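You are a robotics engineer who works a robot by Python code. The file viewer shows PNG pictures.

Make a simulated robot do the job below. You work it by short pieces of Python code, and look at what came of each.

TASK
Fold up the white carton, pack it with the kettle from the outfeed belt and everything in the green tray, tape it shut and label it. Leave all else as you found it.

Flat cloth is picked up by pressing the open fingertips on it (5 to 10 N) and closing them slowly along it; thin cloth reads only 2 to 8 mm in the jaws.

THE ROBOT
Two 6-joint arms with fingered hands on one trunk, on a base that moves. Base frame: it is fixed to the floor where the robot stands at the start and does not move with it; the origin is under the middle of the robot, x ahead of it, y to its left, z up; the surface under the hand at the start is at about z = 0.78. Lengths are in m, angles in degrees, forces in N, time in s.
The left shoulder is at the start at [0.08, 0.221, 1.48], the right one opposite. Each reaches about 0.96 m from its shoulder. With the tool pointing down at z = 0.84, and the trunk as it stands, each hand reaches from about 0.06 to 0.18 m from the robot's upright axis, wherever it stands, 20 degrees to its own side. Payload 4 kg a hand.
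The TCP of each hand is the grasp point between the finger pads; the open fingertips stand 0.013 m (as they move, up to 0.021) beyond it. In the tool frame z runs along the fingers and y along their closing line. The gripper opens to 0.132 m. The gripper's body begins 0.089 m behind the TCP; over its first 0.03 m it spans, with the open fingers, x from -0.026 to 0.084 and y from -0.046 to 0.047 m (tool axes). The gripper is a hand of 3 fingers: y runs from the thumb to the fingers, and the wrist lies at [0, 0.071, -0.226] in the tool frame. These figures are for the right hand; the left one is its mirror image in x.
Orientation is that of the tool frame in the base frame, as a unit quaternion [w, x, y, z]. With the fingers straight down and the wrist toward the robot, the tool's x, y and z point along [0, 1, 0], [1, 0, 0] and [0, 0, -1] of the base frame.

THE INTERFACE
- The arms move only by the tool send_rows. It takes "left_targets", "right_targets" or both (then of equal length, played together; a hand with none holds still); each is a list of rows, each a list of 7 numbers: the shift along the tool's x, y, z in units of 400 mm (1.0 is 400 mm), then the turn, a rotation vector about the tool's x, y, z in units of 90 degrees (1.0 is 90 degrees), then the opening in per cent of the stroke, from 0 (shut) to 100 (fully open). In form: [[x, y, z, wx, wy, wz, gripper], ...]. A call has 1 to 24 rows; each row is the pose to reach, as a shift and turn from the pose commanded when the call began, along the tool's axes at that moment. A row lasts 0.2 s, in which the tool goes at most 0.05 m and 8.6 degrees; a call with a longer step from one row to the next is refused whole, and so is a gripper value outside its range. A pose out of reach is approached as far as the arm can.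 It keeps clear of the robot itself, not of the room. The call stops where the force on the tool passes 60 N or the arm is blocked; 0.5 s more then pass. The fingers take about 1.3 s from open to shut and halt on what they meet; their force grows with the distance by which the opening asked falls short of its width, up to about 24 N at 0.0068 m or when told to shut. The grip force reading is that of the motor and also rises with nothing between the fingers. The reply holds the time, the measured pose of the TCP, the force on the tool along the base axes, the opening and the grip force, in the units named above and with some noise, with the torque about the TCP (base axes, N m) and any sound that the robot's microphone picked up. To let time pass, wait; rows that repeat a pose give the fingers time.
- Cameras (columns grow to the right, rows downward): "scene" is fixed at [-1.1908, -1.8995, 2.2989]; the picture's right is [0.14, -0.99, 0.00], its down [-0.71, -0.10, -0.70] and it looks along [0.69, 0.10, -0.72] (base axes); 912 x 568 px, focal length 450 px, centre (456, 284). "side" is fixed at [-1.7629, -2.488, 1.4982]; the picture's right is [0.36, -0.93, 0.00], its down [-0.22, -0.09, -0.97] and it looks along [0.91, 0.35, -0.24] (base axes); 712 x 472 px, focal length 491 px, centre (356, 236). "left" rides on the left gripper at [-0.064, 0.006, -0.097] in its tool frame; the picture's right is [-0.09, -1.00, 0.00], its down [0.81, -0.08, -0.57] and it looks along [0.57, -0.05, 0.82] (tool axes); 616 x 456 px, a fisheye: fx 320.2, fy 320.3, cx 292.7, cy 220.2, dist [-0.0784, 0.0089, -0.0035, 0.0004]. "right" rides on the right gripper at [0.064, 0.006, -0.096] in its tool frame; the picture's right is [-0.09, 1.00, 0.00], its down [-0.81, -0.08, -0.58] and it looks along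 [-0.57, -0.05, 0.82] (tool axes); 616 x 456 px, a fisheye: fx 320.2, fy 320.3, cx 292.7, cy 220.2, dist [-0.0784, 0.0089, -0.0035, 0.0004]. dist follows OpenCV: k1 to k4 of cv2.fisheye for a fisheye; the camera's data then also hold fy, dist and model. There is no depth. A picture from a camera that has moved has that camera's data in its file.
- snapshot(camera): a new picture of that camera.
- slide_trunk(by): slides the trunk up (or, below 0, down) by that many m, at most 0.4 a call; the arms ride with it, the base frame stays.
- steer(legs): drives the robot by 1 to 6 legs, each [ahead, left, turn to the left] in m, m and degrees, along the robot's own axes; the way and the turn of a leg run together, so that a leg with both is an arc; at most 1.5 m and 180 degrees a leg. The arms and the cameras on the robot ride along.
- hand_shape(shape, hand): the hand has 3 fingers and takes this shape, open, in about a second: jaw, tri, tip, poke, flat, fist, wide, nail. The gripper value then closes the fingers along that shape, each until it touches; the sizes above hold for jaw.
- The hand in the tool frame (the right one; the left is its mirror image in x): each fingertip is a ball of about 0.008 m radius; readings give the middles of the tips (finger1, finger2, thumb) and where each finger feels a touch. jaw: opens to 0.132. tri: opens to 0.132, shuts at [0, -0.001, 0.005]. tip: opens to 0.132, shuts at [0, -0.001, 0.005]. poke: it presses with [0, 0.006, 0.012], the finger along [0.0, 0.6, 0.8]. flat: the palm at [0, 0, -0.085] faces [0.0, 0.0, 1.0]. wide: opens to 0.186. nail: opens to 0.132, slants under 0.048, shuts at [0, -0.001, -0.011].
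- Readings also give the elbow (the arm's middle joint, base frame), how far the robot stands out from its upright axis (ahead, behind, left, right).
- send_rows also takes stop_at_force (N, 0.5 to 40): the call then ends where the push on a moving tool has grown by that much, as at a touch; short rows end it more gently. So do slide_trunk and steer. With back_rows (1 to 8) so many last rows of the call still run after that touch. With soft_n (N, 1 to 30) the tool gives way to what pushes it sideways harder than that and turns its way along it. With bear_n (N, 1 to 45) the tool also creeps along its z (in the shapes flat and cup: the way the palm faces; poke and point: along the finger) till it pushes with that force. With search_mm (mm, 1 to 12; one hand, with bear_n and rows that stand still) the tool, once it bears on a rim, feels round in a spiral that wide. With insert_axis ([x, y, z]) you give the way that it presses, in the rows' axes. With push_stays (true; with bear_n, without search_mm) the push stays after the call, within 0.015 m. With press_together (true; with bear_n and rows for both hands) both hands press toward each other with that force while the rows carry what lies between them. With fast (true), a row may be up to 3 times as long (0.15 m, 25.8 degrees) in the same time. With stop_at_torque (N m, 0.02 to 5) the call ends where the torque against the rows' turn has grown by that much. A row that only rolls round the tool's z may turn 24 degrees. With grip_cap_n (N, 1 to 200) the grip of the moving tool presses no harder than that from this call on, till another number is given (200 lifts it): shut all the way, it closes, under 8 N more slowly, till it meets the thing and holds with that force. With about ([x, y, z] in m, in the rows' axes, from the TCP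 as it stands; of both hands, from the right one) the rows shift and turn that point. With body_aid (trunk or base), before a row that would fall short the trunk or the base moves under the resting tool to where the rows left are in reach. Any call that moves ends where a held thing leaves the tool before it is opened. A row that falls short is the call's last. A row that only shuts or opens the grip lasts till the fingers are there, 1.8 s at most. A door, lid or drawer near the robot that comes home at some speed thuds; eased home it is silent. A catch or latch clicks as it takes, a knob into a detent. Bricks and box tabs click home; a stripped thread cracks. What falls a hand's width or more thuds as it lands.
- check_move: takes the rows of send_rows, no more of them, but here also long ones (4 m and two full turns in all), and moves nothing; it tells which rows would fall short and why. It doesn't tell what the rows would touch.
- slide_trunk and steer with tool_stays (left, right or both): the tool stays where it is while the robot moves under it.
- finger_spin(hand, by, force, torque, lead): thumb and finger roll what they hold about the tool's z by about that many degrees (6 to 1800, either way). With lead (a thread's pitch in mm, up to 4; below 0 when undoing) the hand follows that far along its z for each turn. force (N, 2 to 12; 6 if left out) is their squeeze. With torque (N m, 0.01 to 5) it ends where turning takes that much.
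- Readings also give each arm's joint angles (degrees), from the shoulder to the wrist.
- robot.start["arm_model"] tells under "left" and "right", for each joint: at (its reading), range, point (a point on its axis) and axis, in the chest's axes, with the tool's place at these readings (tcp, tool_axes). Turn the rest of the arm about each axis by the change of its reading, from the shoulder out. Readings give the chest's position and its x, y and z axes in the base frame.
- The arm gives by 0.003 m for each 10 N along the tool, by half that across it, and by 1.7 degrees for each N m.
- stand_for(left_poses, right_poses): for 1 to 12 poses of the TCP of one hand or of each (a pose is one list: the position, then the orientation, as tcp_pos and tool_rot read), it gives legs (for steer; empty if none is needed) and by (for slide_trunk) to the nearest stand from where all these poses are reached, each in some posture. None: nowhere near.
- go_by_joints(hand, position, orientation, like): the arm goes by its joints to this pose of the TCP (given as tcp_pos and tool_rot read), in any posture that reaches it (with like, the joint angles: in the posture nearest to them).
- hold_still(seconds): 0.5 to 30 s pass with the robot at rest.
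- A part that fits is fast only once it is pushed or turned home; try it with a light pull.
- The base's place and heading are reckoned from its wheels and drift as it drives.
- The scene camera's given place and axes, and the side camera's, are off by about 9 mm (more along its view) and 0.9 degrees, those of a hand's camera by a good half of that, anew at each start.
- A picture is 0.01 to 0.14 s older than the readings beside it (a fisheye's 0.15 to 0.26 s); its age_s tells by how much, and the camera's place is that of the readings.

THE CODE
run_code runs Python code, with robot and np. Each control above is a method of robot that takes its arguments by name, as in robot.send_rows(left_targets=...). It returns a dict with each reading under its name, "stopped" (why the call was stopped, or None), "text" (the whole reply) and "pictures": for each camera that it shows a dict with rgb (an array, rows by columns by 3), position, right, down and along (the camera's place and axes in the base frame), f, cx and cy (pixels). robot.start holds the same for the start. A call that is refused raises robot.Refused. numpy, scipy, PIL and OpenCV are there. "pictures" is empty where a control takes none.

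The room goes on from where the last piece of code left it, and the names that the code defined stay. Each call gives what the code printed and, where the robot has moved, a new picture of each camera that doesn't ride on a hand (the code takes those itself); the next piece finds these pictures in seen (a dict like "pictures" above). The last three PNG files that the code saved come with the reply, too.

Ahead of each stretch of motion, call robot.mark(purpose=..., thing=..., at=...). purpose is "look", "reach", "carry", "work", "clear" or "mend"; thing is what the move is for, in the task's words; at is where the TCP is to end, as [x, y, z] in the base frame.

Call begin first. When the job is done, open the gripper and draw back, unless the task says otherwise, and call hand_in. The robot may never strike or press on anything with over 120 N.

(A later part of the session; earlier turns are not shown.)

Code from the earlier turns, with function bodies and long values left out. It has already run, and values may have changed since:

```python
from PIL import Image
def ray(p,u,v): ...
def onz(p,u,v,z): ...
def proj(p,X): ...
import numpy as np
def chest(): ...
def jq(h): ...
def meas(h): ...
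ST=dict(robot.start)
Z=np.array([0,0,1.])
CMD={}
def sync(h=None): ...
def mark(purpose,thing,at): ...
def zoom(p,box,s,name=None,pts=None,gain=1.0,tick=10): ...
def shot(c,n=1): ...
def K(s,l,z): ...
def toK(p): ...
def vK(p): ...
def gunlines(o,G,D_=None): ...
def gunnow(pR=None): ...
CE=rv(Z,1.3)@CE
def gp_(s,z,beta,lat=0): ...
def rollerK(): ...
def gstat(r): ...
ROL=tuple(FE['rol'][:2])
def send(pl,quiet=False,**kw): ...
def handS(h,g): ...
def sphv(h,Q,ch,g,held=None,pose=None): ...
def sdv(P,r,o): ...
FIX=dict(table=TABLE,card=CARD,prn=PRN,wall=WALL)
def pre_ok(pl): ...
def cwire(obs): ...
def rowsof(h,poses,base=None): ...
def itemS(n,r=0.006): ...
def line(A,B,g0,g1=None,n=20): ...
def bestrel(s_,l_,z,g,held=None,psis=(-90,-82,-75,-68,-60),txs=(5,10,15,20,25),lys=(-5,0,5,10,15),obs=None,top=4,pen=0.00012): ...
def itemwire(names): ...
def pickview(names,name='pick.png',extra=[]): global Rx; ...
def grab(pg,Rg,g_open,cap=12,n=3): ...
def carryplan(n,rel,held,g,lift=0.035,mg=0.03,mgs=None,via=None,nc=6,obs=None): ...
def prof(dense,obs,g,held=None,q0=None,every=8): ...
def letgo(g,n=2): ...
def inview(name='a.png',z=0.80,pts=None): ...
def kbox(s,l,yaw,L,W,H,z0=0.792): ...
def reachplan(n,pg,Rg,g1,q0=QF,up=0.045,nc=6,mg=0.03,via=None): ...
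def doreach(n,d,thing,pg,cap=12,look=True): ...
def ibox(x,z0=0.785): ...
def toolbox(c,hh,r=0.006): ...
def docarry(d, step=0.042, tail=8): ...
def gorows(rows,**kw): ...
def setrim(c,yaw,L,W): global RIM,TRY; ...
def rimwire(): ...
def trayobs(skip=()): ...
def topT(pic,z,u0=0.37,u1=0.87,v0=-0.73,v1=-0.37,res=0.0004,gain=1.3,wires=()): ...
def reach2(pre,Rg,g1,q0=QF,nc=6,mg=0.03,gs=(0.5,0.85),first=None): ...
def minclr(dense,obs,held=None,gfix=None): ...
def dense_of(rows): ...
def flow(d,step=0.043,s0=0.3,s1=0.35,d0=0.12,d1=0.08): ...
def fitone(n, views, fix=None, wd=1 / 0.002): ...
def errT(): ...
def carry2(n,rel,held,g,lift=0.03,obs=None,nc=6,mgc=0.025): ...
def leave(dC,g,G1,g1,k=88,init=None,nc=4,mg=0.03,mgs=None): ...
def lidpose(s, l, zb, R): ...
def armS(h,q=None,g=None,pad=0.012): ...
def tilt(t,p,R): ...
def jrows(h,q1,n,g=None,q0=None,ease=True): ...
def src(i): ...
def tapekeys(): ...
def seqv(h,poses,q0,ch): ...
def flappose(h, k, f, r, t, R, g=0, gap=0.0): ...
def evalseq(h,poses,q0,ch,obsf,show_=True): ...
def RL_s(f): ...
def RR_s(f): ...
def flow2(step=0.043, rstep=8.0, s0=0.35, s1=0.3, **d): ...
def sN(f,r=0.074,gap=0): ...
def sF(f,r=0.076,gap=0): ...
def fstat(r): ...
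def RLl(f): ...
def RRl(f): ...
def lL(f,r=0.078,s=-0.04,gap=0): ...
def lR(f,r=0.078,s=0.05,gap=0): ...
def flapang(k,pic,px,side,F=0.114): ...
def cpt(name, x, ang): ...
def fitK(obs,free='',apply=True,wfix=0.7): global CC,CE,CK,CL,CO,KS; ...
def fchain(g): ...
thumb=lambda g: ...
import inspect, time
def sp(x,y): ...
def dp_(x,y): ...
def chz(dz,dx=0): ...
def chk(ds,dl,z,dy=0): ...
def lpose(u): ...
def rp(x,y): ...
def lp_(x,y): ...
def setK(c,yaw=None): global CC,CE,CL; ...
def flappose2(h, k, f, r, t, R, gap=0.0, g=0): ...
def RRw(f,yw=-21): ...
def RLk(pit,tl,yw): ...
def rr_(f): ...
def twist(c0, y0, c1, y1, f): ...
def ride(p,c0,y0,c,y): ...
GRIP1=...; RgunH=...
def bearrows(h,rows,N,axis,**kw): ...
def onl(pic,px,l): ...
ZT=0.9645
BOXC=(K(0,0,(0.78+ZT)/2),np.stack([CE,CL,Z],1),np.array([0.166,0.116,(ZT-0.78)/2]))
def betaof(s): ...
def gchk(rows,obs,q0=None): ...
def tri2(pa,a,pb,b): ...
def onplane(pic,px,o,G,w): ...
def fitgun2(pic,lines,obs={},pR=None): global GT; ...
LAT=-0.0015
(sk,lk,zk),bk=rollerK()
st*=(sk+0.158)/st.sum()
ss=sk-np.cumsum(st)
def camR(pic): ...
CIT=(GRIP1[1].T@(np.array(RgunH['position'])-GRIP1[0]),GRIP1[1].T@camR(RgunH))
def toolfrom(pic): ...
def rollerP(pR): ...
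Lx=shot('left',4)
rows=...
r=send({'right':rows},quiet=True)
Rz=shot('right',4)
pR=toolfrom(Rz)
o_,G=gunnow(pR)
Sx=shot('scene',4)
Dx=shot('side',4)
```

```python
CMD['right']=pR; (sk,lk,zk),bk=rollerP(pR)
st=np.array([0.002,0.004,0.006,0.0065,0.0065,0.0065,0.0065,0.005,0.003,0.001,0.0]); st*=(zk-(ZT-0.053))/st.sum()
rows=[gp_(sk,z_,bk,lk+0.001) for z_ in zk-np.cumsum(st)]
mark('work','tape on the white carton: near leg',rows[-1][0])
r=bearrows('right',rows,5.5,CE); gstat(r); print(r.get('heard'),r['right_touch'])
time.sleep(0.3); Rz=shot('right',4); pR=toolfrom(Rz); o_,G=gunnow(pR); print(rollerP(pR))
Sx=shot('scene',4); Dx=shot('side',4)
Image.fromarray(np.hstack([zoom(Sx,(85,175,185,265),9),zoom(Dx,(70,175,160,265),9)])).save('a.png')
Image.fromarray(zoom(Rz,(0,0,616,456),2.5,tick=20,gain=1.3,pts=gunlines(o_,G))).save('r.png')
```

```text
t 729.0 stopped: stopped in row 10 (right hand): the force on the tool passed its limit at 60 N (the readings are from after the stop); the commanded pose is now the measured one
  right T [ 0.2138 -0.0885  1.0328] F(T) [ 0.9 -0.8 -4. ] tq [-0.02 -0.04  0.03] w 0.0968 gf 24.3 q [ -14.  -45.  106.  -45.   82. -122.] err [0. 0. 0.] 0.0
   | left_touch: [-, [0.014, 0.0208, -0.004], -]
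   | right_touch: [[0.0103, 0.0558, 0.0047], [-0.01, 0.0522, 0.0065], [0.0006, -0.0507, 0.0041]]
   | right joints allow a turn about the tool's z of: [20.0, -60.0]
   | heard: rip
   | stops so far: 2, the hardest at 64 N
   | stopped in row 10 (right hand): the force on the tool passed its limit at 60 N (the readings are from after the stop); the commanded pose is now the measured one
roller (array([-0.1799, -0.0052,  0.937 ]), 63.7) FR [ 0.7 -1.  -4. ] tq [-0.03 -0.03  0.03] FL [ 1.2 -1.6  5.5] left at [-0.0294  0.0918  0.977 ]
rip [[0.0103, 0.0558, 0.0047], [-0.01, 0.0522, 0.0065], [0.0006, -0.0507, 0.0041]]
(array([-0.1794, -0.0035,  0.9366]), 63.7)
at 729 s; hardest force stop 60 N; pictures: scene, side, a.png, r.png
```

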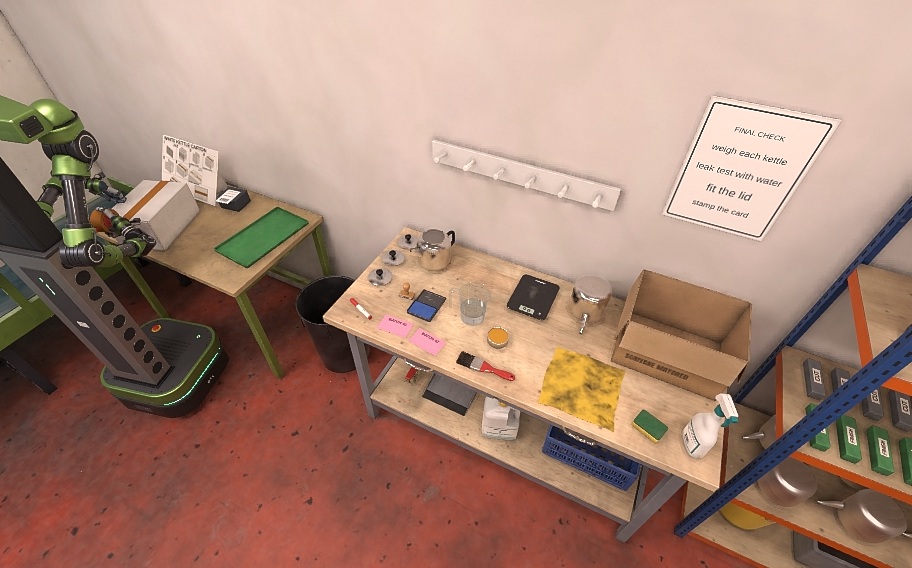

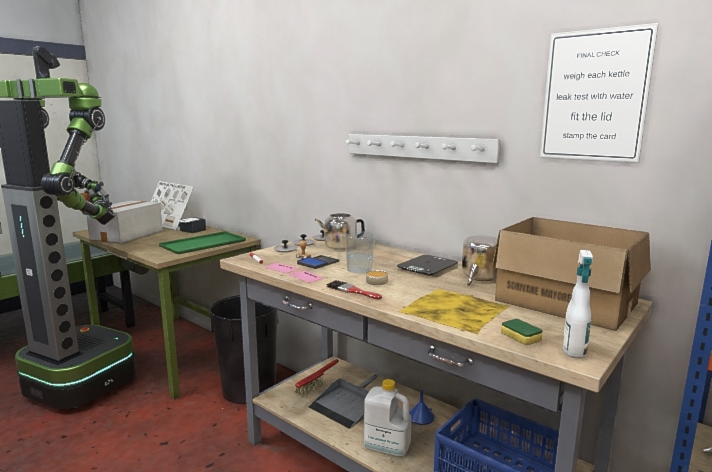

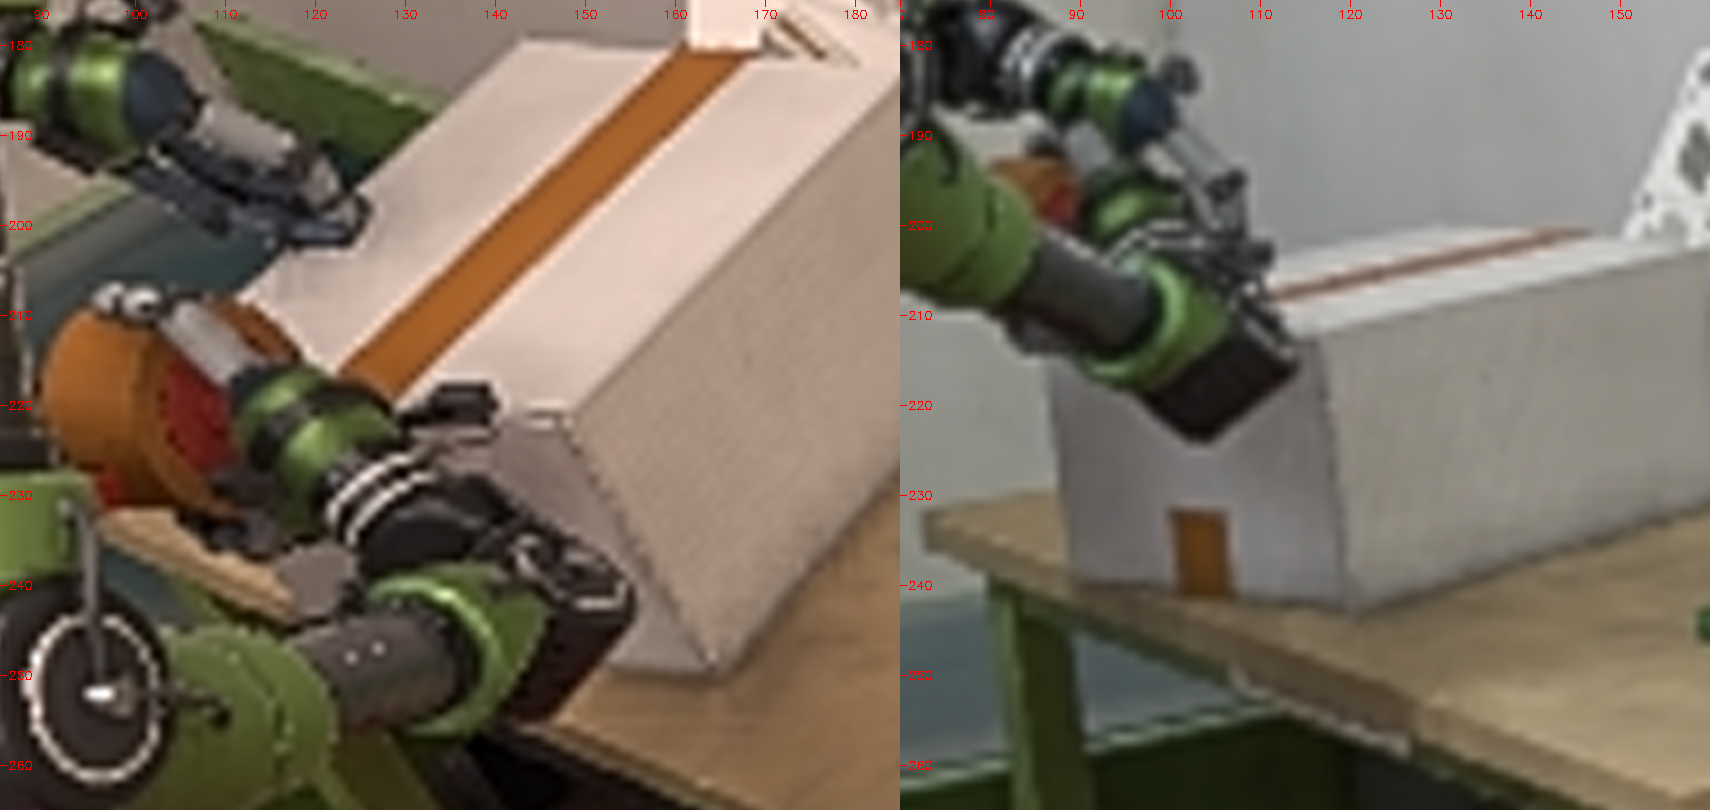

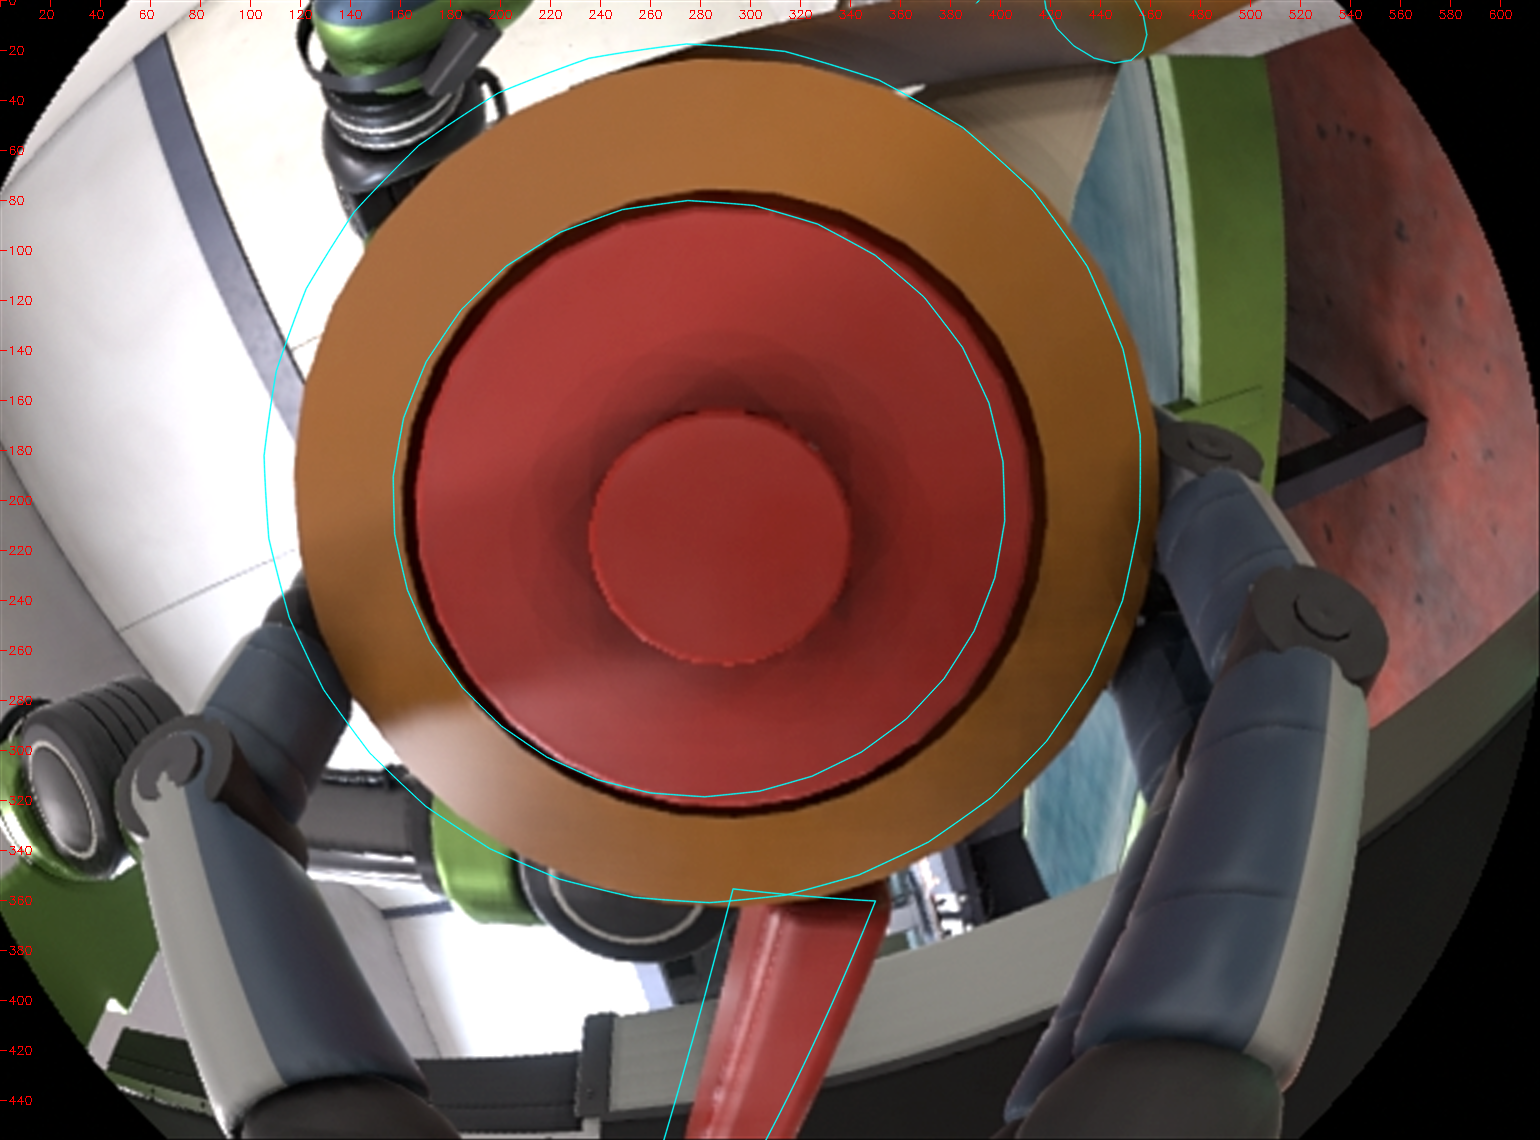

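```python
for i in (5,7,9):
    p,R,_=rows[i]; print(i,'TCP',toK(p).round(3),'cam',toK(p+R@np.array([0.064,0.006,-0.096])).round(3),'wrist',toK(p+R@np.array([0,0.071,-0.226])).round(3),'axes',[vK(R[:,j]).round(2).tolist() for j in range(3)])
    Q,E=seqv('right',[rows[i]],jq('right'),chest()); S_,r_,_=sphv('right',Q,chest(),83,None,(p[None],R[None])); d=sdv(S_,r_,BOXC)[0]; j=d.argsort()[:3]; print('   ',j,d[j].round(3),[toK(S_[0,k]).round(3).tolist() for k in j],r_[j], 'table',sdv(S_,r_,FIX['table']).min().round(3))
print('now cam',toK(np.array(Rz['position'])).round(3)); S_,r_=handS('right',83); print(np.c_[S_[21:],r_[21:]].round(3))
print(ST['text'])
Lx=shot('left',4); Image.fromarray(zoom(Lx,(0,0,616,456),2.5,tick=20,gain=1.2)).save('l.png')
```

```text
5 TCP [-0.249 -0.001  1.03 ] cam [-0.221 -0.113  1.019] wrist [-0.335 -0.218  0.988] axes [[0.92, -0.32, -0.25], [-0.27, -0.04, -0.96], [0.29, 0.95, -0.12]]
    [24  7  8] [0.057 0.08  0.082] [[-0.221, -0.12, 1.02], [-0.254, -0.003, 0.965], [-0.257, -0.013, 0.967]] [0.021  0.0085 0.0088] table 0.168
7 TCP [-0.249 -0.001  1.018] cam [-0.221 -0.113  1.008] wrist [-0.335 -0.218  0.977] axes [[0.92, -0.32, -0.25], [-0.27, -0.04, -0.96], [0.29, 0.95, -0.12]]
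    [24  7  8] [0.049 0.08  0.082] [[-0.221, -0.12, 1.008], [-0.254, -0.003, 0.953], [-0.257, -0.013, 0.955]] [0.021  0.0085 0.0088] table 0.157
9 TCP [-0.249 -0.001  1.014] cam [-0.221 -0.113  1.004] wrist [-0.335 -0.218  0.973] axes [[0.92, -0.32, -0.25], [-0.27, -0.04, -0.96], [0.29, 0.95, -0.12]]
    [24  7  8] [0.047 0.08  0.082] [[-0.221, -0.12, 1.004], [-0.254, -0.003, 0.949], [-0.257, -0.013, 0.951]] [0.021  0.0085 0.0088] table 0.154
now cam [-0.225 -0.111  1.028]
[[ 0.    -0.018 -0.115  0.029]
 [ 0.     0.    -0.115  0.029]
 [ 0.     0.018 -0.115  0.029]
 [ 0.066  0.006 -0.103  0.021]
 [ 0.04   0.006 -0.115  0.012]
 [ 0.     0.011 -0.153  0.038]
 [ 0.     0.032 -0.179  0.041]
 [ 0.     0.053 -0.205  0.045]
 [ 0.     0.071 -0.226  0.048]]
t: 729.0
left_tcp_pos: [0.4104, -0.0435, 0.977]
left_tool_rot: [0.161, -0.021, 0.952, -0.258]
left_force: [1.2, -1.6, 5.5]
left_torque: [-0.03, 0.02, 0.07]
left_grip_width: 0.0
left_grip_force: 24.0
left_shape: wide
left_fingertips: [[-0.0115, 0.0012, 0.004], [0.0118, -0.0018, 0.0016], [-0.0006, -0.0014, 0.0021]]
left_touch: [-, [0.014, 0.0208, -0.004], -]
left_joint angles: [16.8, -20.8, 0.0, 118.9, 72.3, -91.8, 79.7]
left_elbow: [0.0023, 0.0539, 1.1137]
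right_tcp_pos: [0.1836, -0.1408, 1.0328]
right_tool_rot: [-0.667, 0.725, -0.169, 0.045]
right_force: [0.7, -1.0, -4.0]
right_torque: [-0.03, -0.03, 0.03]
right_grip_width: 0.0968
right_grip_force: 24.3
right_shape: wide
right_fingertips: [[0.0119, 0.0599, 0.0045], [-0.0118, 0.0572, 0.006], [0.0005, -0.0563, 0.0027]]
right_touch: [[0.0103, 0.0558, 0.0047], [-0.01, 0.0522, 0.0065], [0.0006, -0.0507, 0.0041]]
right_joint angles: [-14.2, -45.4, 0.0, 106.0, -44.6, 82.3, -122.1]
right_elbow: [-0.1684, -0.4065, 1.1903]
right joints allow a turn about the tool's z of: [20.0, -60.0]
trunk travel left (down, up): [-0.733, 0.107]
robot x, y, heading: [0.0001, -0.1395, -4.4]
stands out: [0.439, 0.29, 0.35, 0.343]
chest position: [0.0049, -0.1406, 1.479]
chest axes: [[0.997, -0.0774, -0.0015], [0.0774, 0.997, 0.0003], [0.0014, -0.0004, 1.0]]
heard: rip
stops so far: 2, the hardest at 64 N
stopped in row 10 (right hand): the force on the tool passed its limit at 60 N (the readings are from after the stop); the commanded pose is now the measured one
at 729 s; pictures: l.png
```

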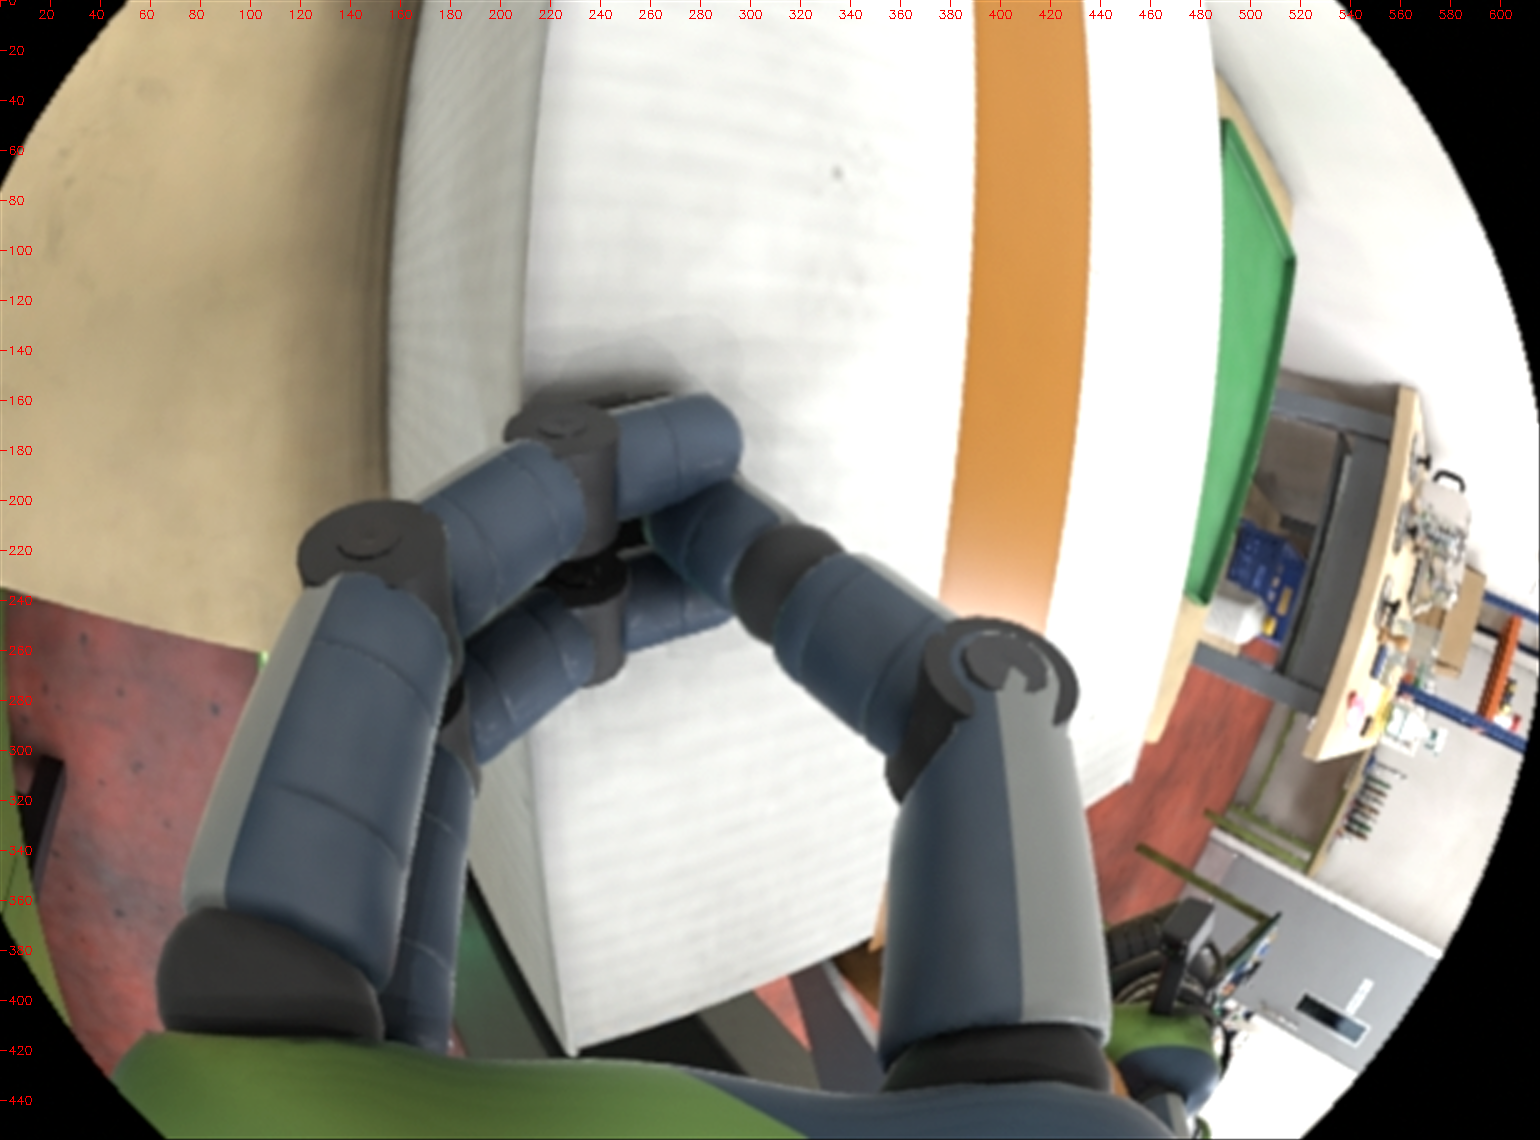

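```python
fitgun2(Rz,dict(plate=[(449,28),(428,86)],hl=[(297,363),(273,455)],hr=[(355,368),(318,455)]),pR=pR); print(rollerP(pR))
Rz2=shot('right',8)
def ons(pic,px,s):
    c=np.array(pic['position']); d=ray(pic,*px); return toK(c+d*((K(s,0,0)-c)@CE)/(d@CE))
wl_=[np.array([K(-0.166,0.024,z),K(-0.166,-0.024,z)]) for z in (0.93,0.92,0.91,0.90,0.84)]
Image.fromarray(np.vstack([zoom(Rz2,(450,0,560,40),14,gain=1.6),zoom(Rz2,(450,0,560,40),14,gain=1.6,pts=wl_)])).save('b.png')
print([proj(Rz2,x).round(1).tolist() for x in wl_])
```

```text
gun in tool [ 8.8 -1.7  0.8] vs nominal [-1.5  0.9 15.3] rms 0.56
(array([-0.1794, -0.0055,  0.9349]), 64.7)
[[[437.3, -15.6], [482.9, -48.3]], [[451.8, -14.5], [498.5, -44.0]], [[465.4, -13.2], [512.5, -39.6]], [[477.9, -11.6], [525.0, -35.1]], [[535.9, 0.5], [578.0, -10.5]]]
at 729 s; pictures: b.png
```

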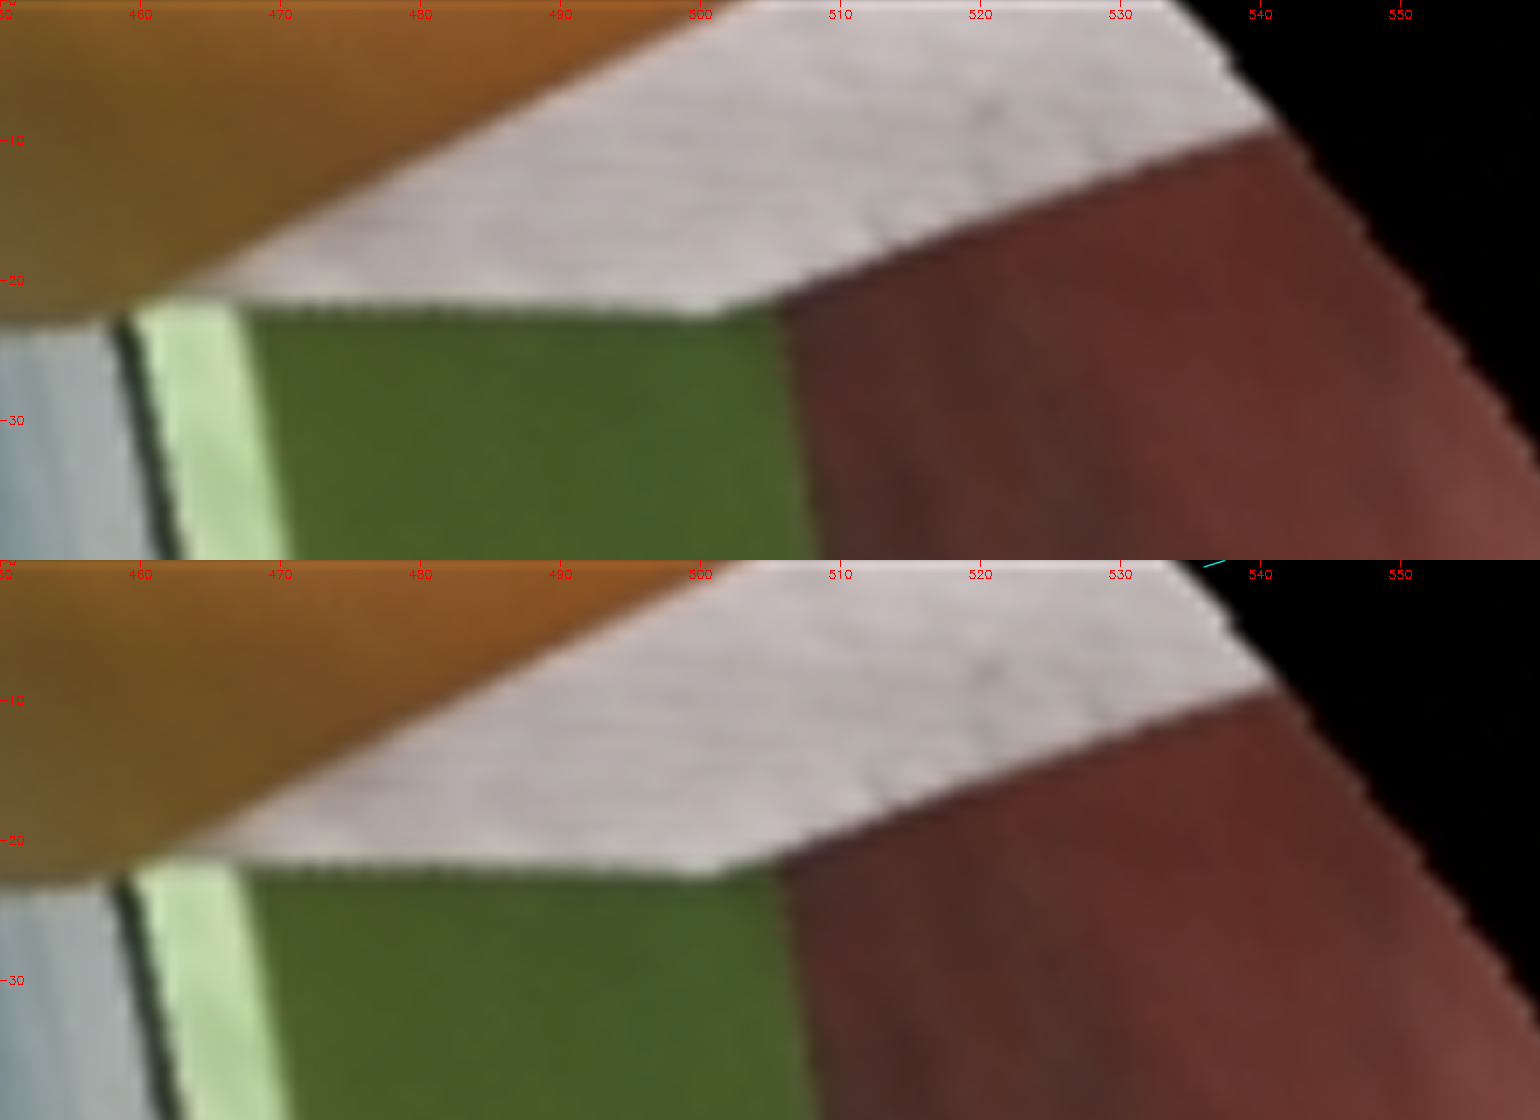

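```python
sync('left'); mark('work','white carton: hold it for the near leg',CMD['left'][0])
r=bearrows('left',[(CMD['left'][0],CMD['left'][1],0)]*2,13,-Z,push_stays=True)
sync('right'); (sk,lk,zk),bk=rollerK(); print(sk,lk,zk,bk)
rows=[gp_(-0.1785,zk+0.002,67.5,-0.003),gp_(-0.1765,zk+0.003,70,-0.002)]
mark('mend','tape on the white carton: near leg',gp_(-0.178,ZT-0.053,70,-0.002)[0])
r=send({'right':rows},quiet=True); gstat(r)
sync('right'); (sk,lk,zk),bk=rollerK()
st=np.array([0,0,0.002,0.003,0.004,0.004,0.004,0.004,0.003,0.002,0.0]); st*=(zk-(ZT-0.053))/st.sum()
rows=[gp_(sk,z_,bk,lk) for z_ in zk-np.cumsum(st)]
try:
    r=bearrows('right',rows,4.5,CE,stop_at_force=16)
except robot.Refused as e:
    print('refused',e); r=bearrows('right',rows[:6],4.5,CE)
gstat(r); print(r.get('heard'),r['right_touch'])
time.sleep(0.3); Rz=shot('right',4); pR=toolfrom(Rz); o_,G=gunnow(pR); print(rollerP(pR))
Sx=shot('scene',4); Dx=shot('side',4)
Image.fromarray(np.hstack([zoom(Sx,(85,175,185,265),9),zoom(Dx,(70,175,160,265),9)])).save('a.png')
Image.fromarray(zoom(Rz,(0,0,616,456),2.5,tick=20,gain=1.3,pts=gunlines(o_,G))).save('r.png')
```

```text
-0.1824 -0.0059 0.9368 64.8
roller (array([-0.1797, -0.0037,  0.9402]), 69.4) FR [-2.8  0.6 -4.1] tq [-0.03  0.23 -0.02] FL [ 1.8  0.5 12.6] left at [-0.0311  0.093   0.975 ]
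roller (array([-0.1798, -0.0037,  0.9105]), 69.1) FR [-5.6  0.1 -3.4] tq [-0.    0.43  0.05] FL [ 2.8  1.6 14.5] left at [-0.0311  0.093   0.975 ]
rip [[0.0117, 0.0543, 0.0047], [-0.0105, 0.0514, 0.0072], [0.0018, -0.0519, 0.0043]]
(array([-0.1797, -0.0014,  0.9077]), 69.3)
at 733 s; pictures: scene, side, a.png, r.png
```

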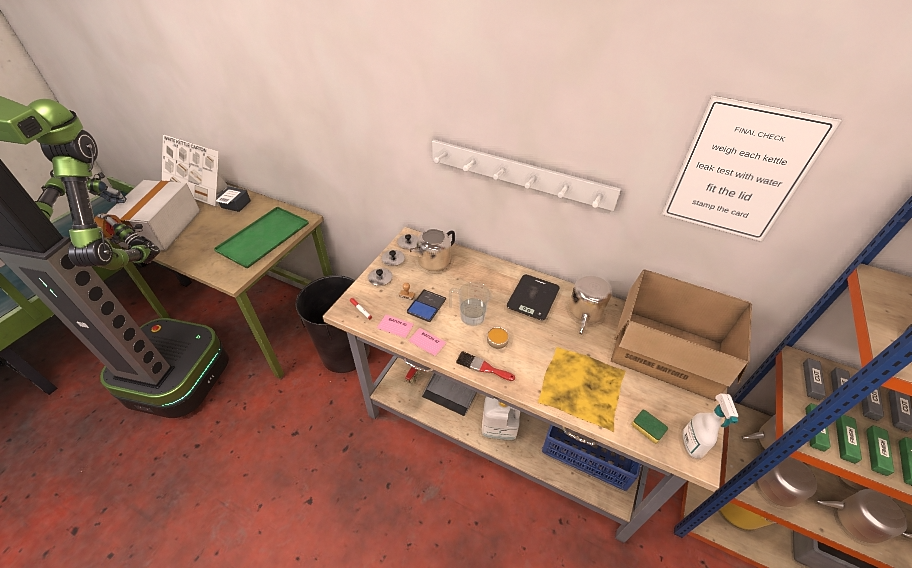

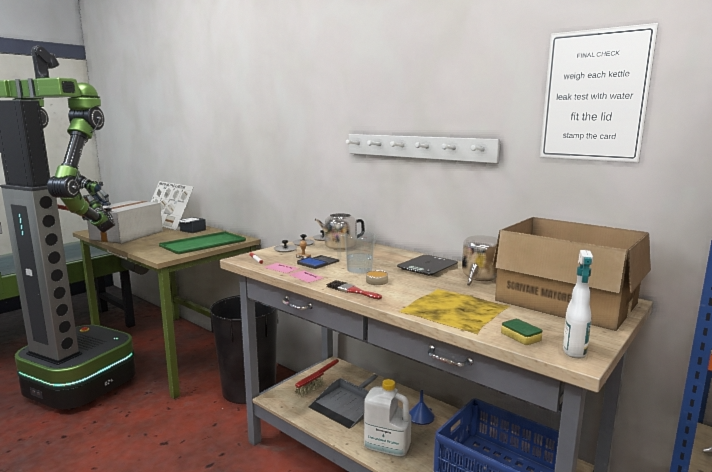

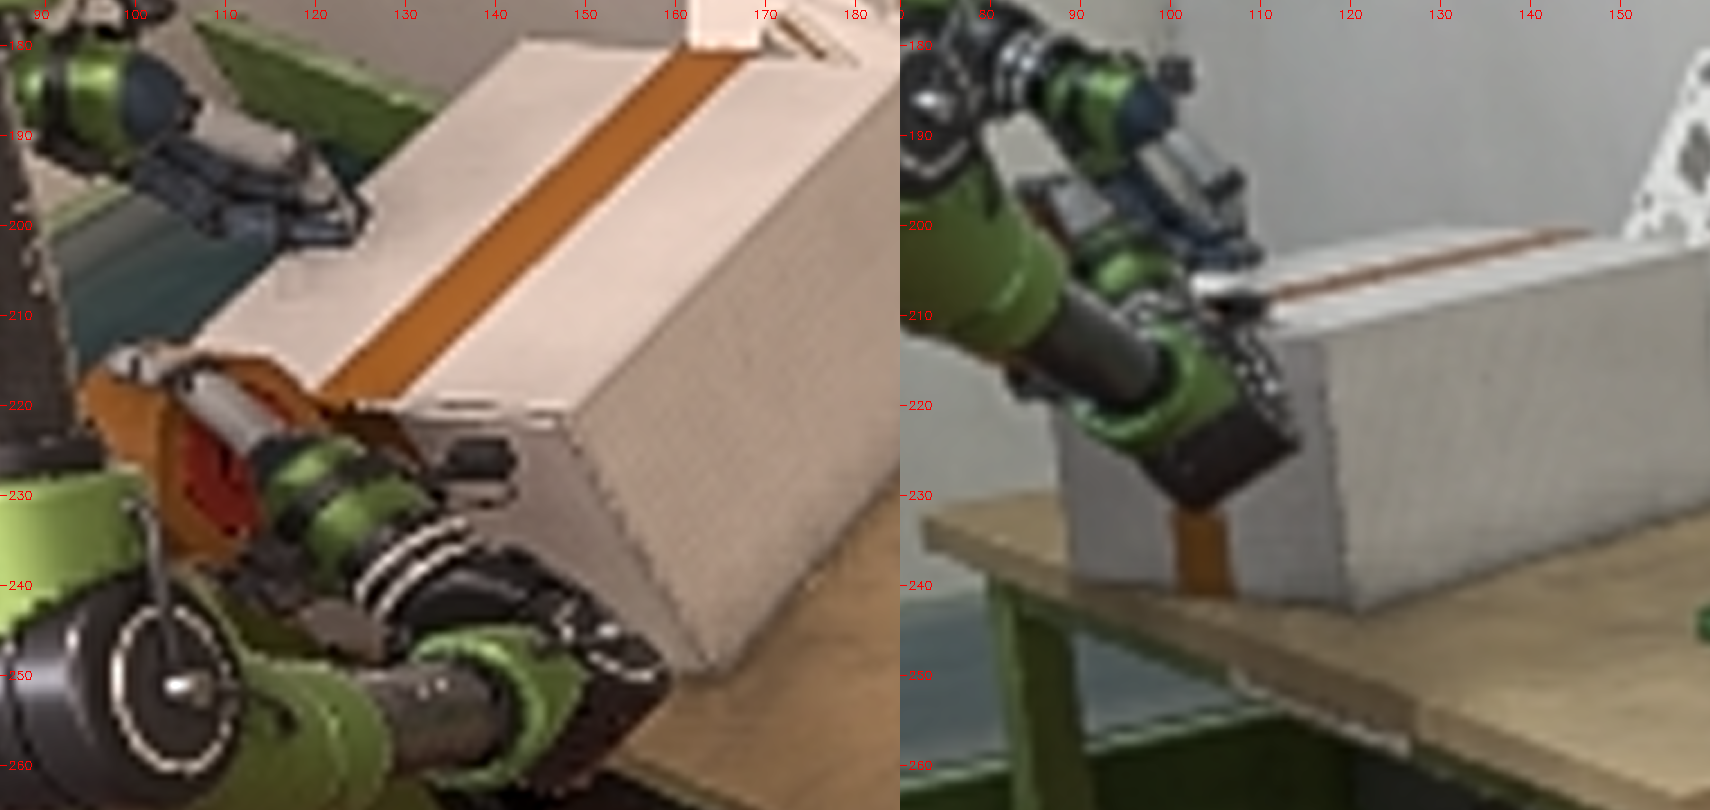

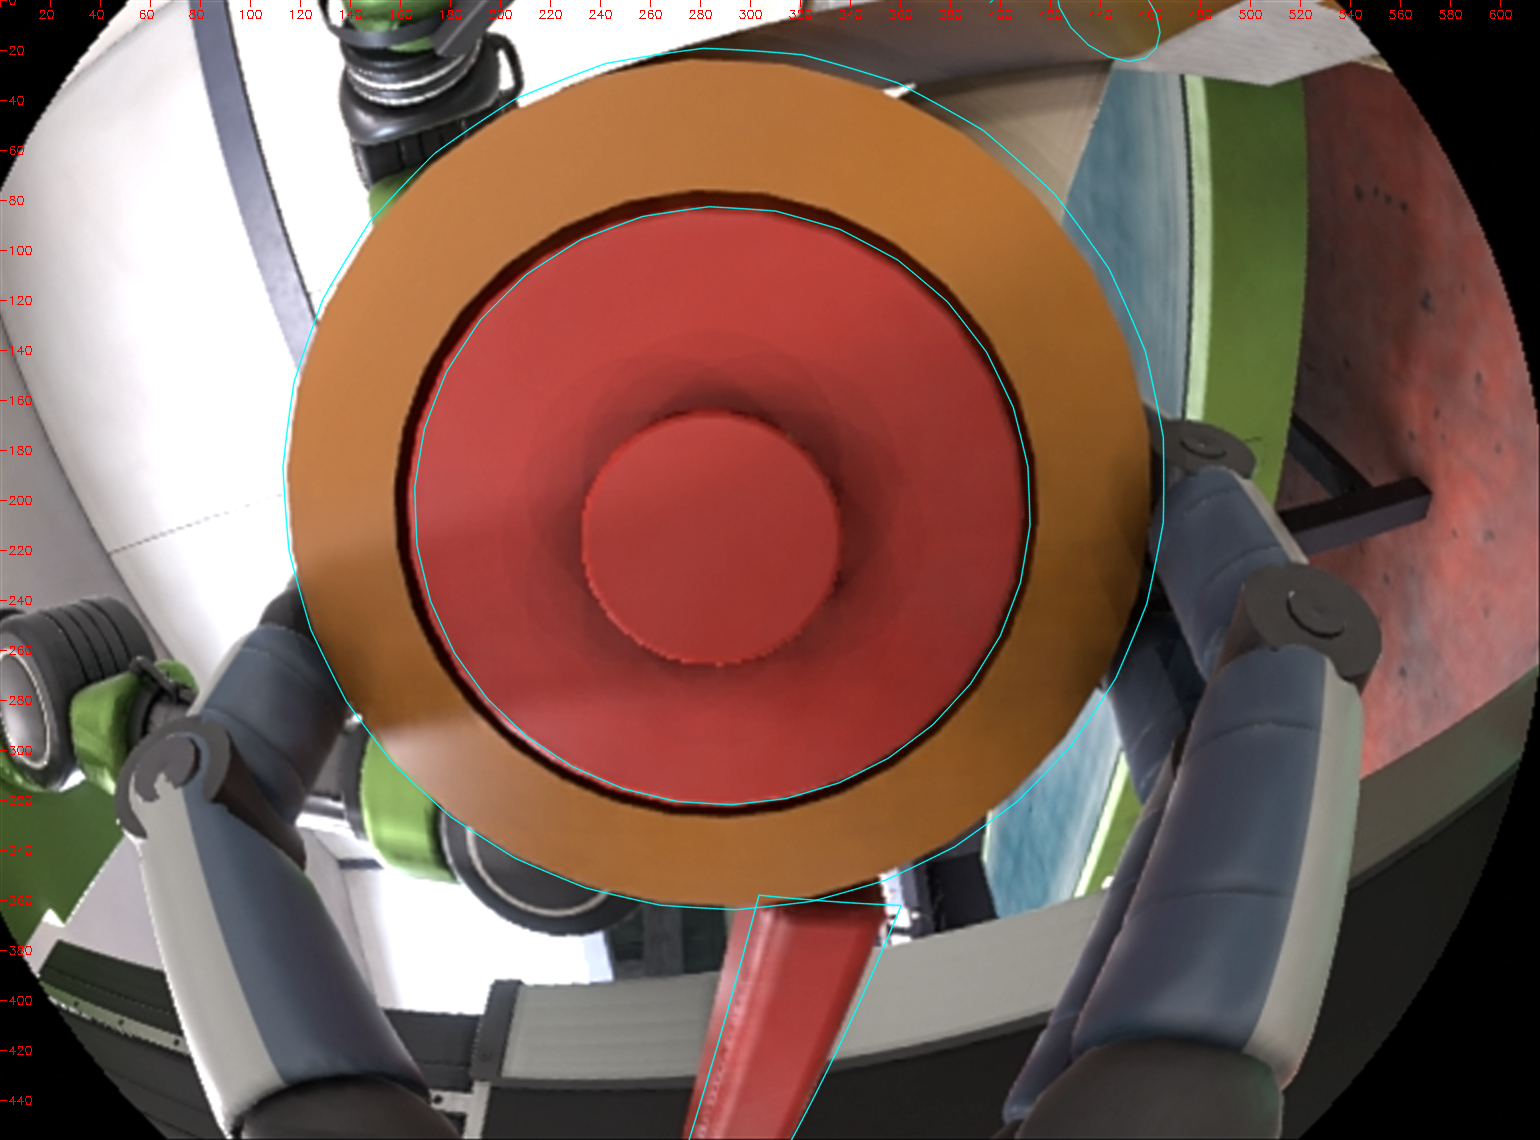

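```python
CMD['right']=pR; fitgun2(Rz,dict(plate=[(446,26),(424,88)],hl=[(295,364),(272,455)],hr=[(353,366),(316,455)]),pR=pR); (sk,lk,zk),bk=rollerP(pR); print(sk,lk,zk,bk)
rows=[gp_(sk-0.0015*min(1,(i+1)/2),zk+0.002*min(1,(i+1)/4),b,lk) for i,b in enumerate((66,60,54,48,43,39,36,34.5))]
gchk(rows,dict(L=armS('left',pad=0),box=BOXC))
p,R,_=rows[-1]; print('cam',toK(p+R@np.array([0.066,0.006,-0.103])).round(3))
if pre_ok({'right':rows}):
    mark('work','tape gun: tilt the blade onto the tape to cut it',rows[-1][0])
    r=send({'right':rows[:5]},quiet=True); gstat(r); print(r.get('heard'))
    if 'snap' not in (r.get('heard') or ''):
        r=send({'right':rows[5:]},quiet=True,stop_at_force=14); gstat(r); print(r.get('heard'))
time.sleep(0.3); Rz=shot('right',4); pR=toolfrom(Rz); o_,G=gunnow(pR); print(rollerP(pR))
Sx=shot('scene',4); Dx=shot('side',4)
Image.fromarray(np.hstack([zoom(Sx,(85,175,185,265),9),zoom(Dx,(70,175,160,265),9)])).save('a.png')
Image.fromarray(zoom(Rz,(0,0,616,456),2.5,tick=20,gain=1.3,pts=gunlines(o_,G))).save('r.png')
```

```text
gun in tool [ 9.  -2.9  0.9] vs nominal [-1.8  1.5 15.6] rms 0.54
-0.1789 -0.0022 0.9092 69.6
e 0.0 jm [ 89.  23.  30. 112.  30.  44.] el 0.091 {'L': [0.125, 0.121, 0.122, 0.121, 0.112, 0.106, 0.101, 0.098, 0.098], 'box': [0.037, 0.032, 0.027, 0.023, 0.019, 0.017, 0.015, 0.015, 0.015]}
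cam [-0.179 -0.119  1.011]
roller (array([-0.1788, -0.0031,  0.9145]), 42.8) FR [-3.1 -0.8 -4.8] tq [-0.05  0.31  0.07] FL [ 1.3  0.7 13.6] left at [-0.0311  0.093   0.9749]
None
roller (array([-0.1796, -0.0032,  0.9151]), 34.5) FR [-4.1  0.6 -2.1] tq [0.   0.37 0.05] FL [ 2.   1.3 13.4] left at [-0.0311  0.093   0.9749]
snap
(array([-0.1824, -0.0014,  0.9145]), 34.5)
at 736 s; pictures: scene, side, a.png, r.png
```

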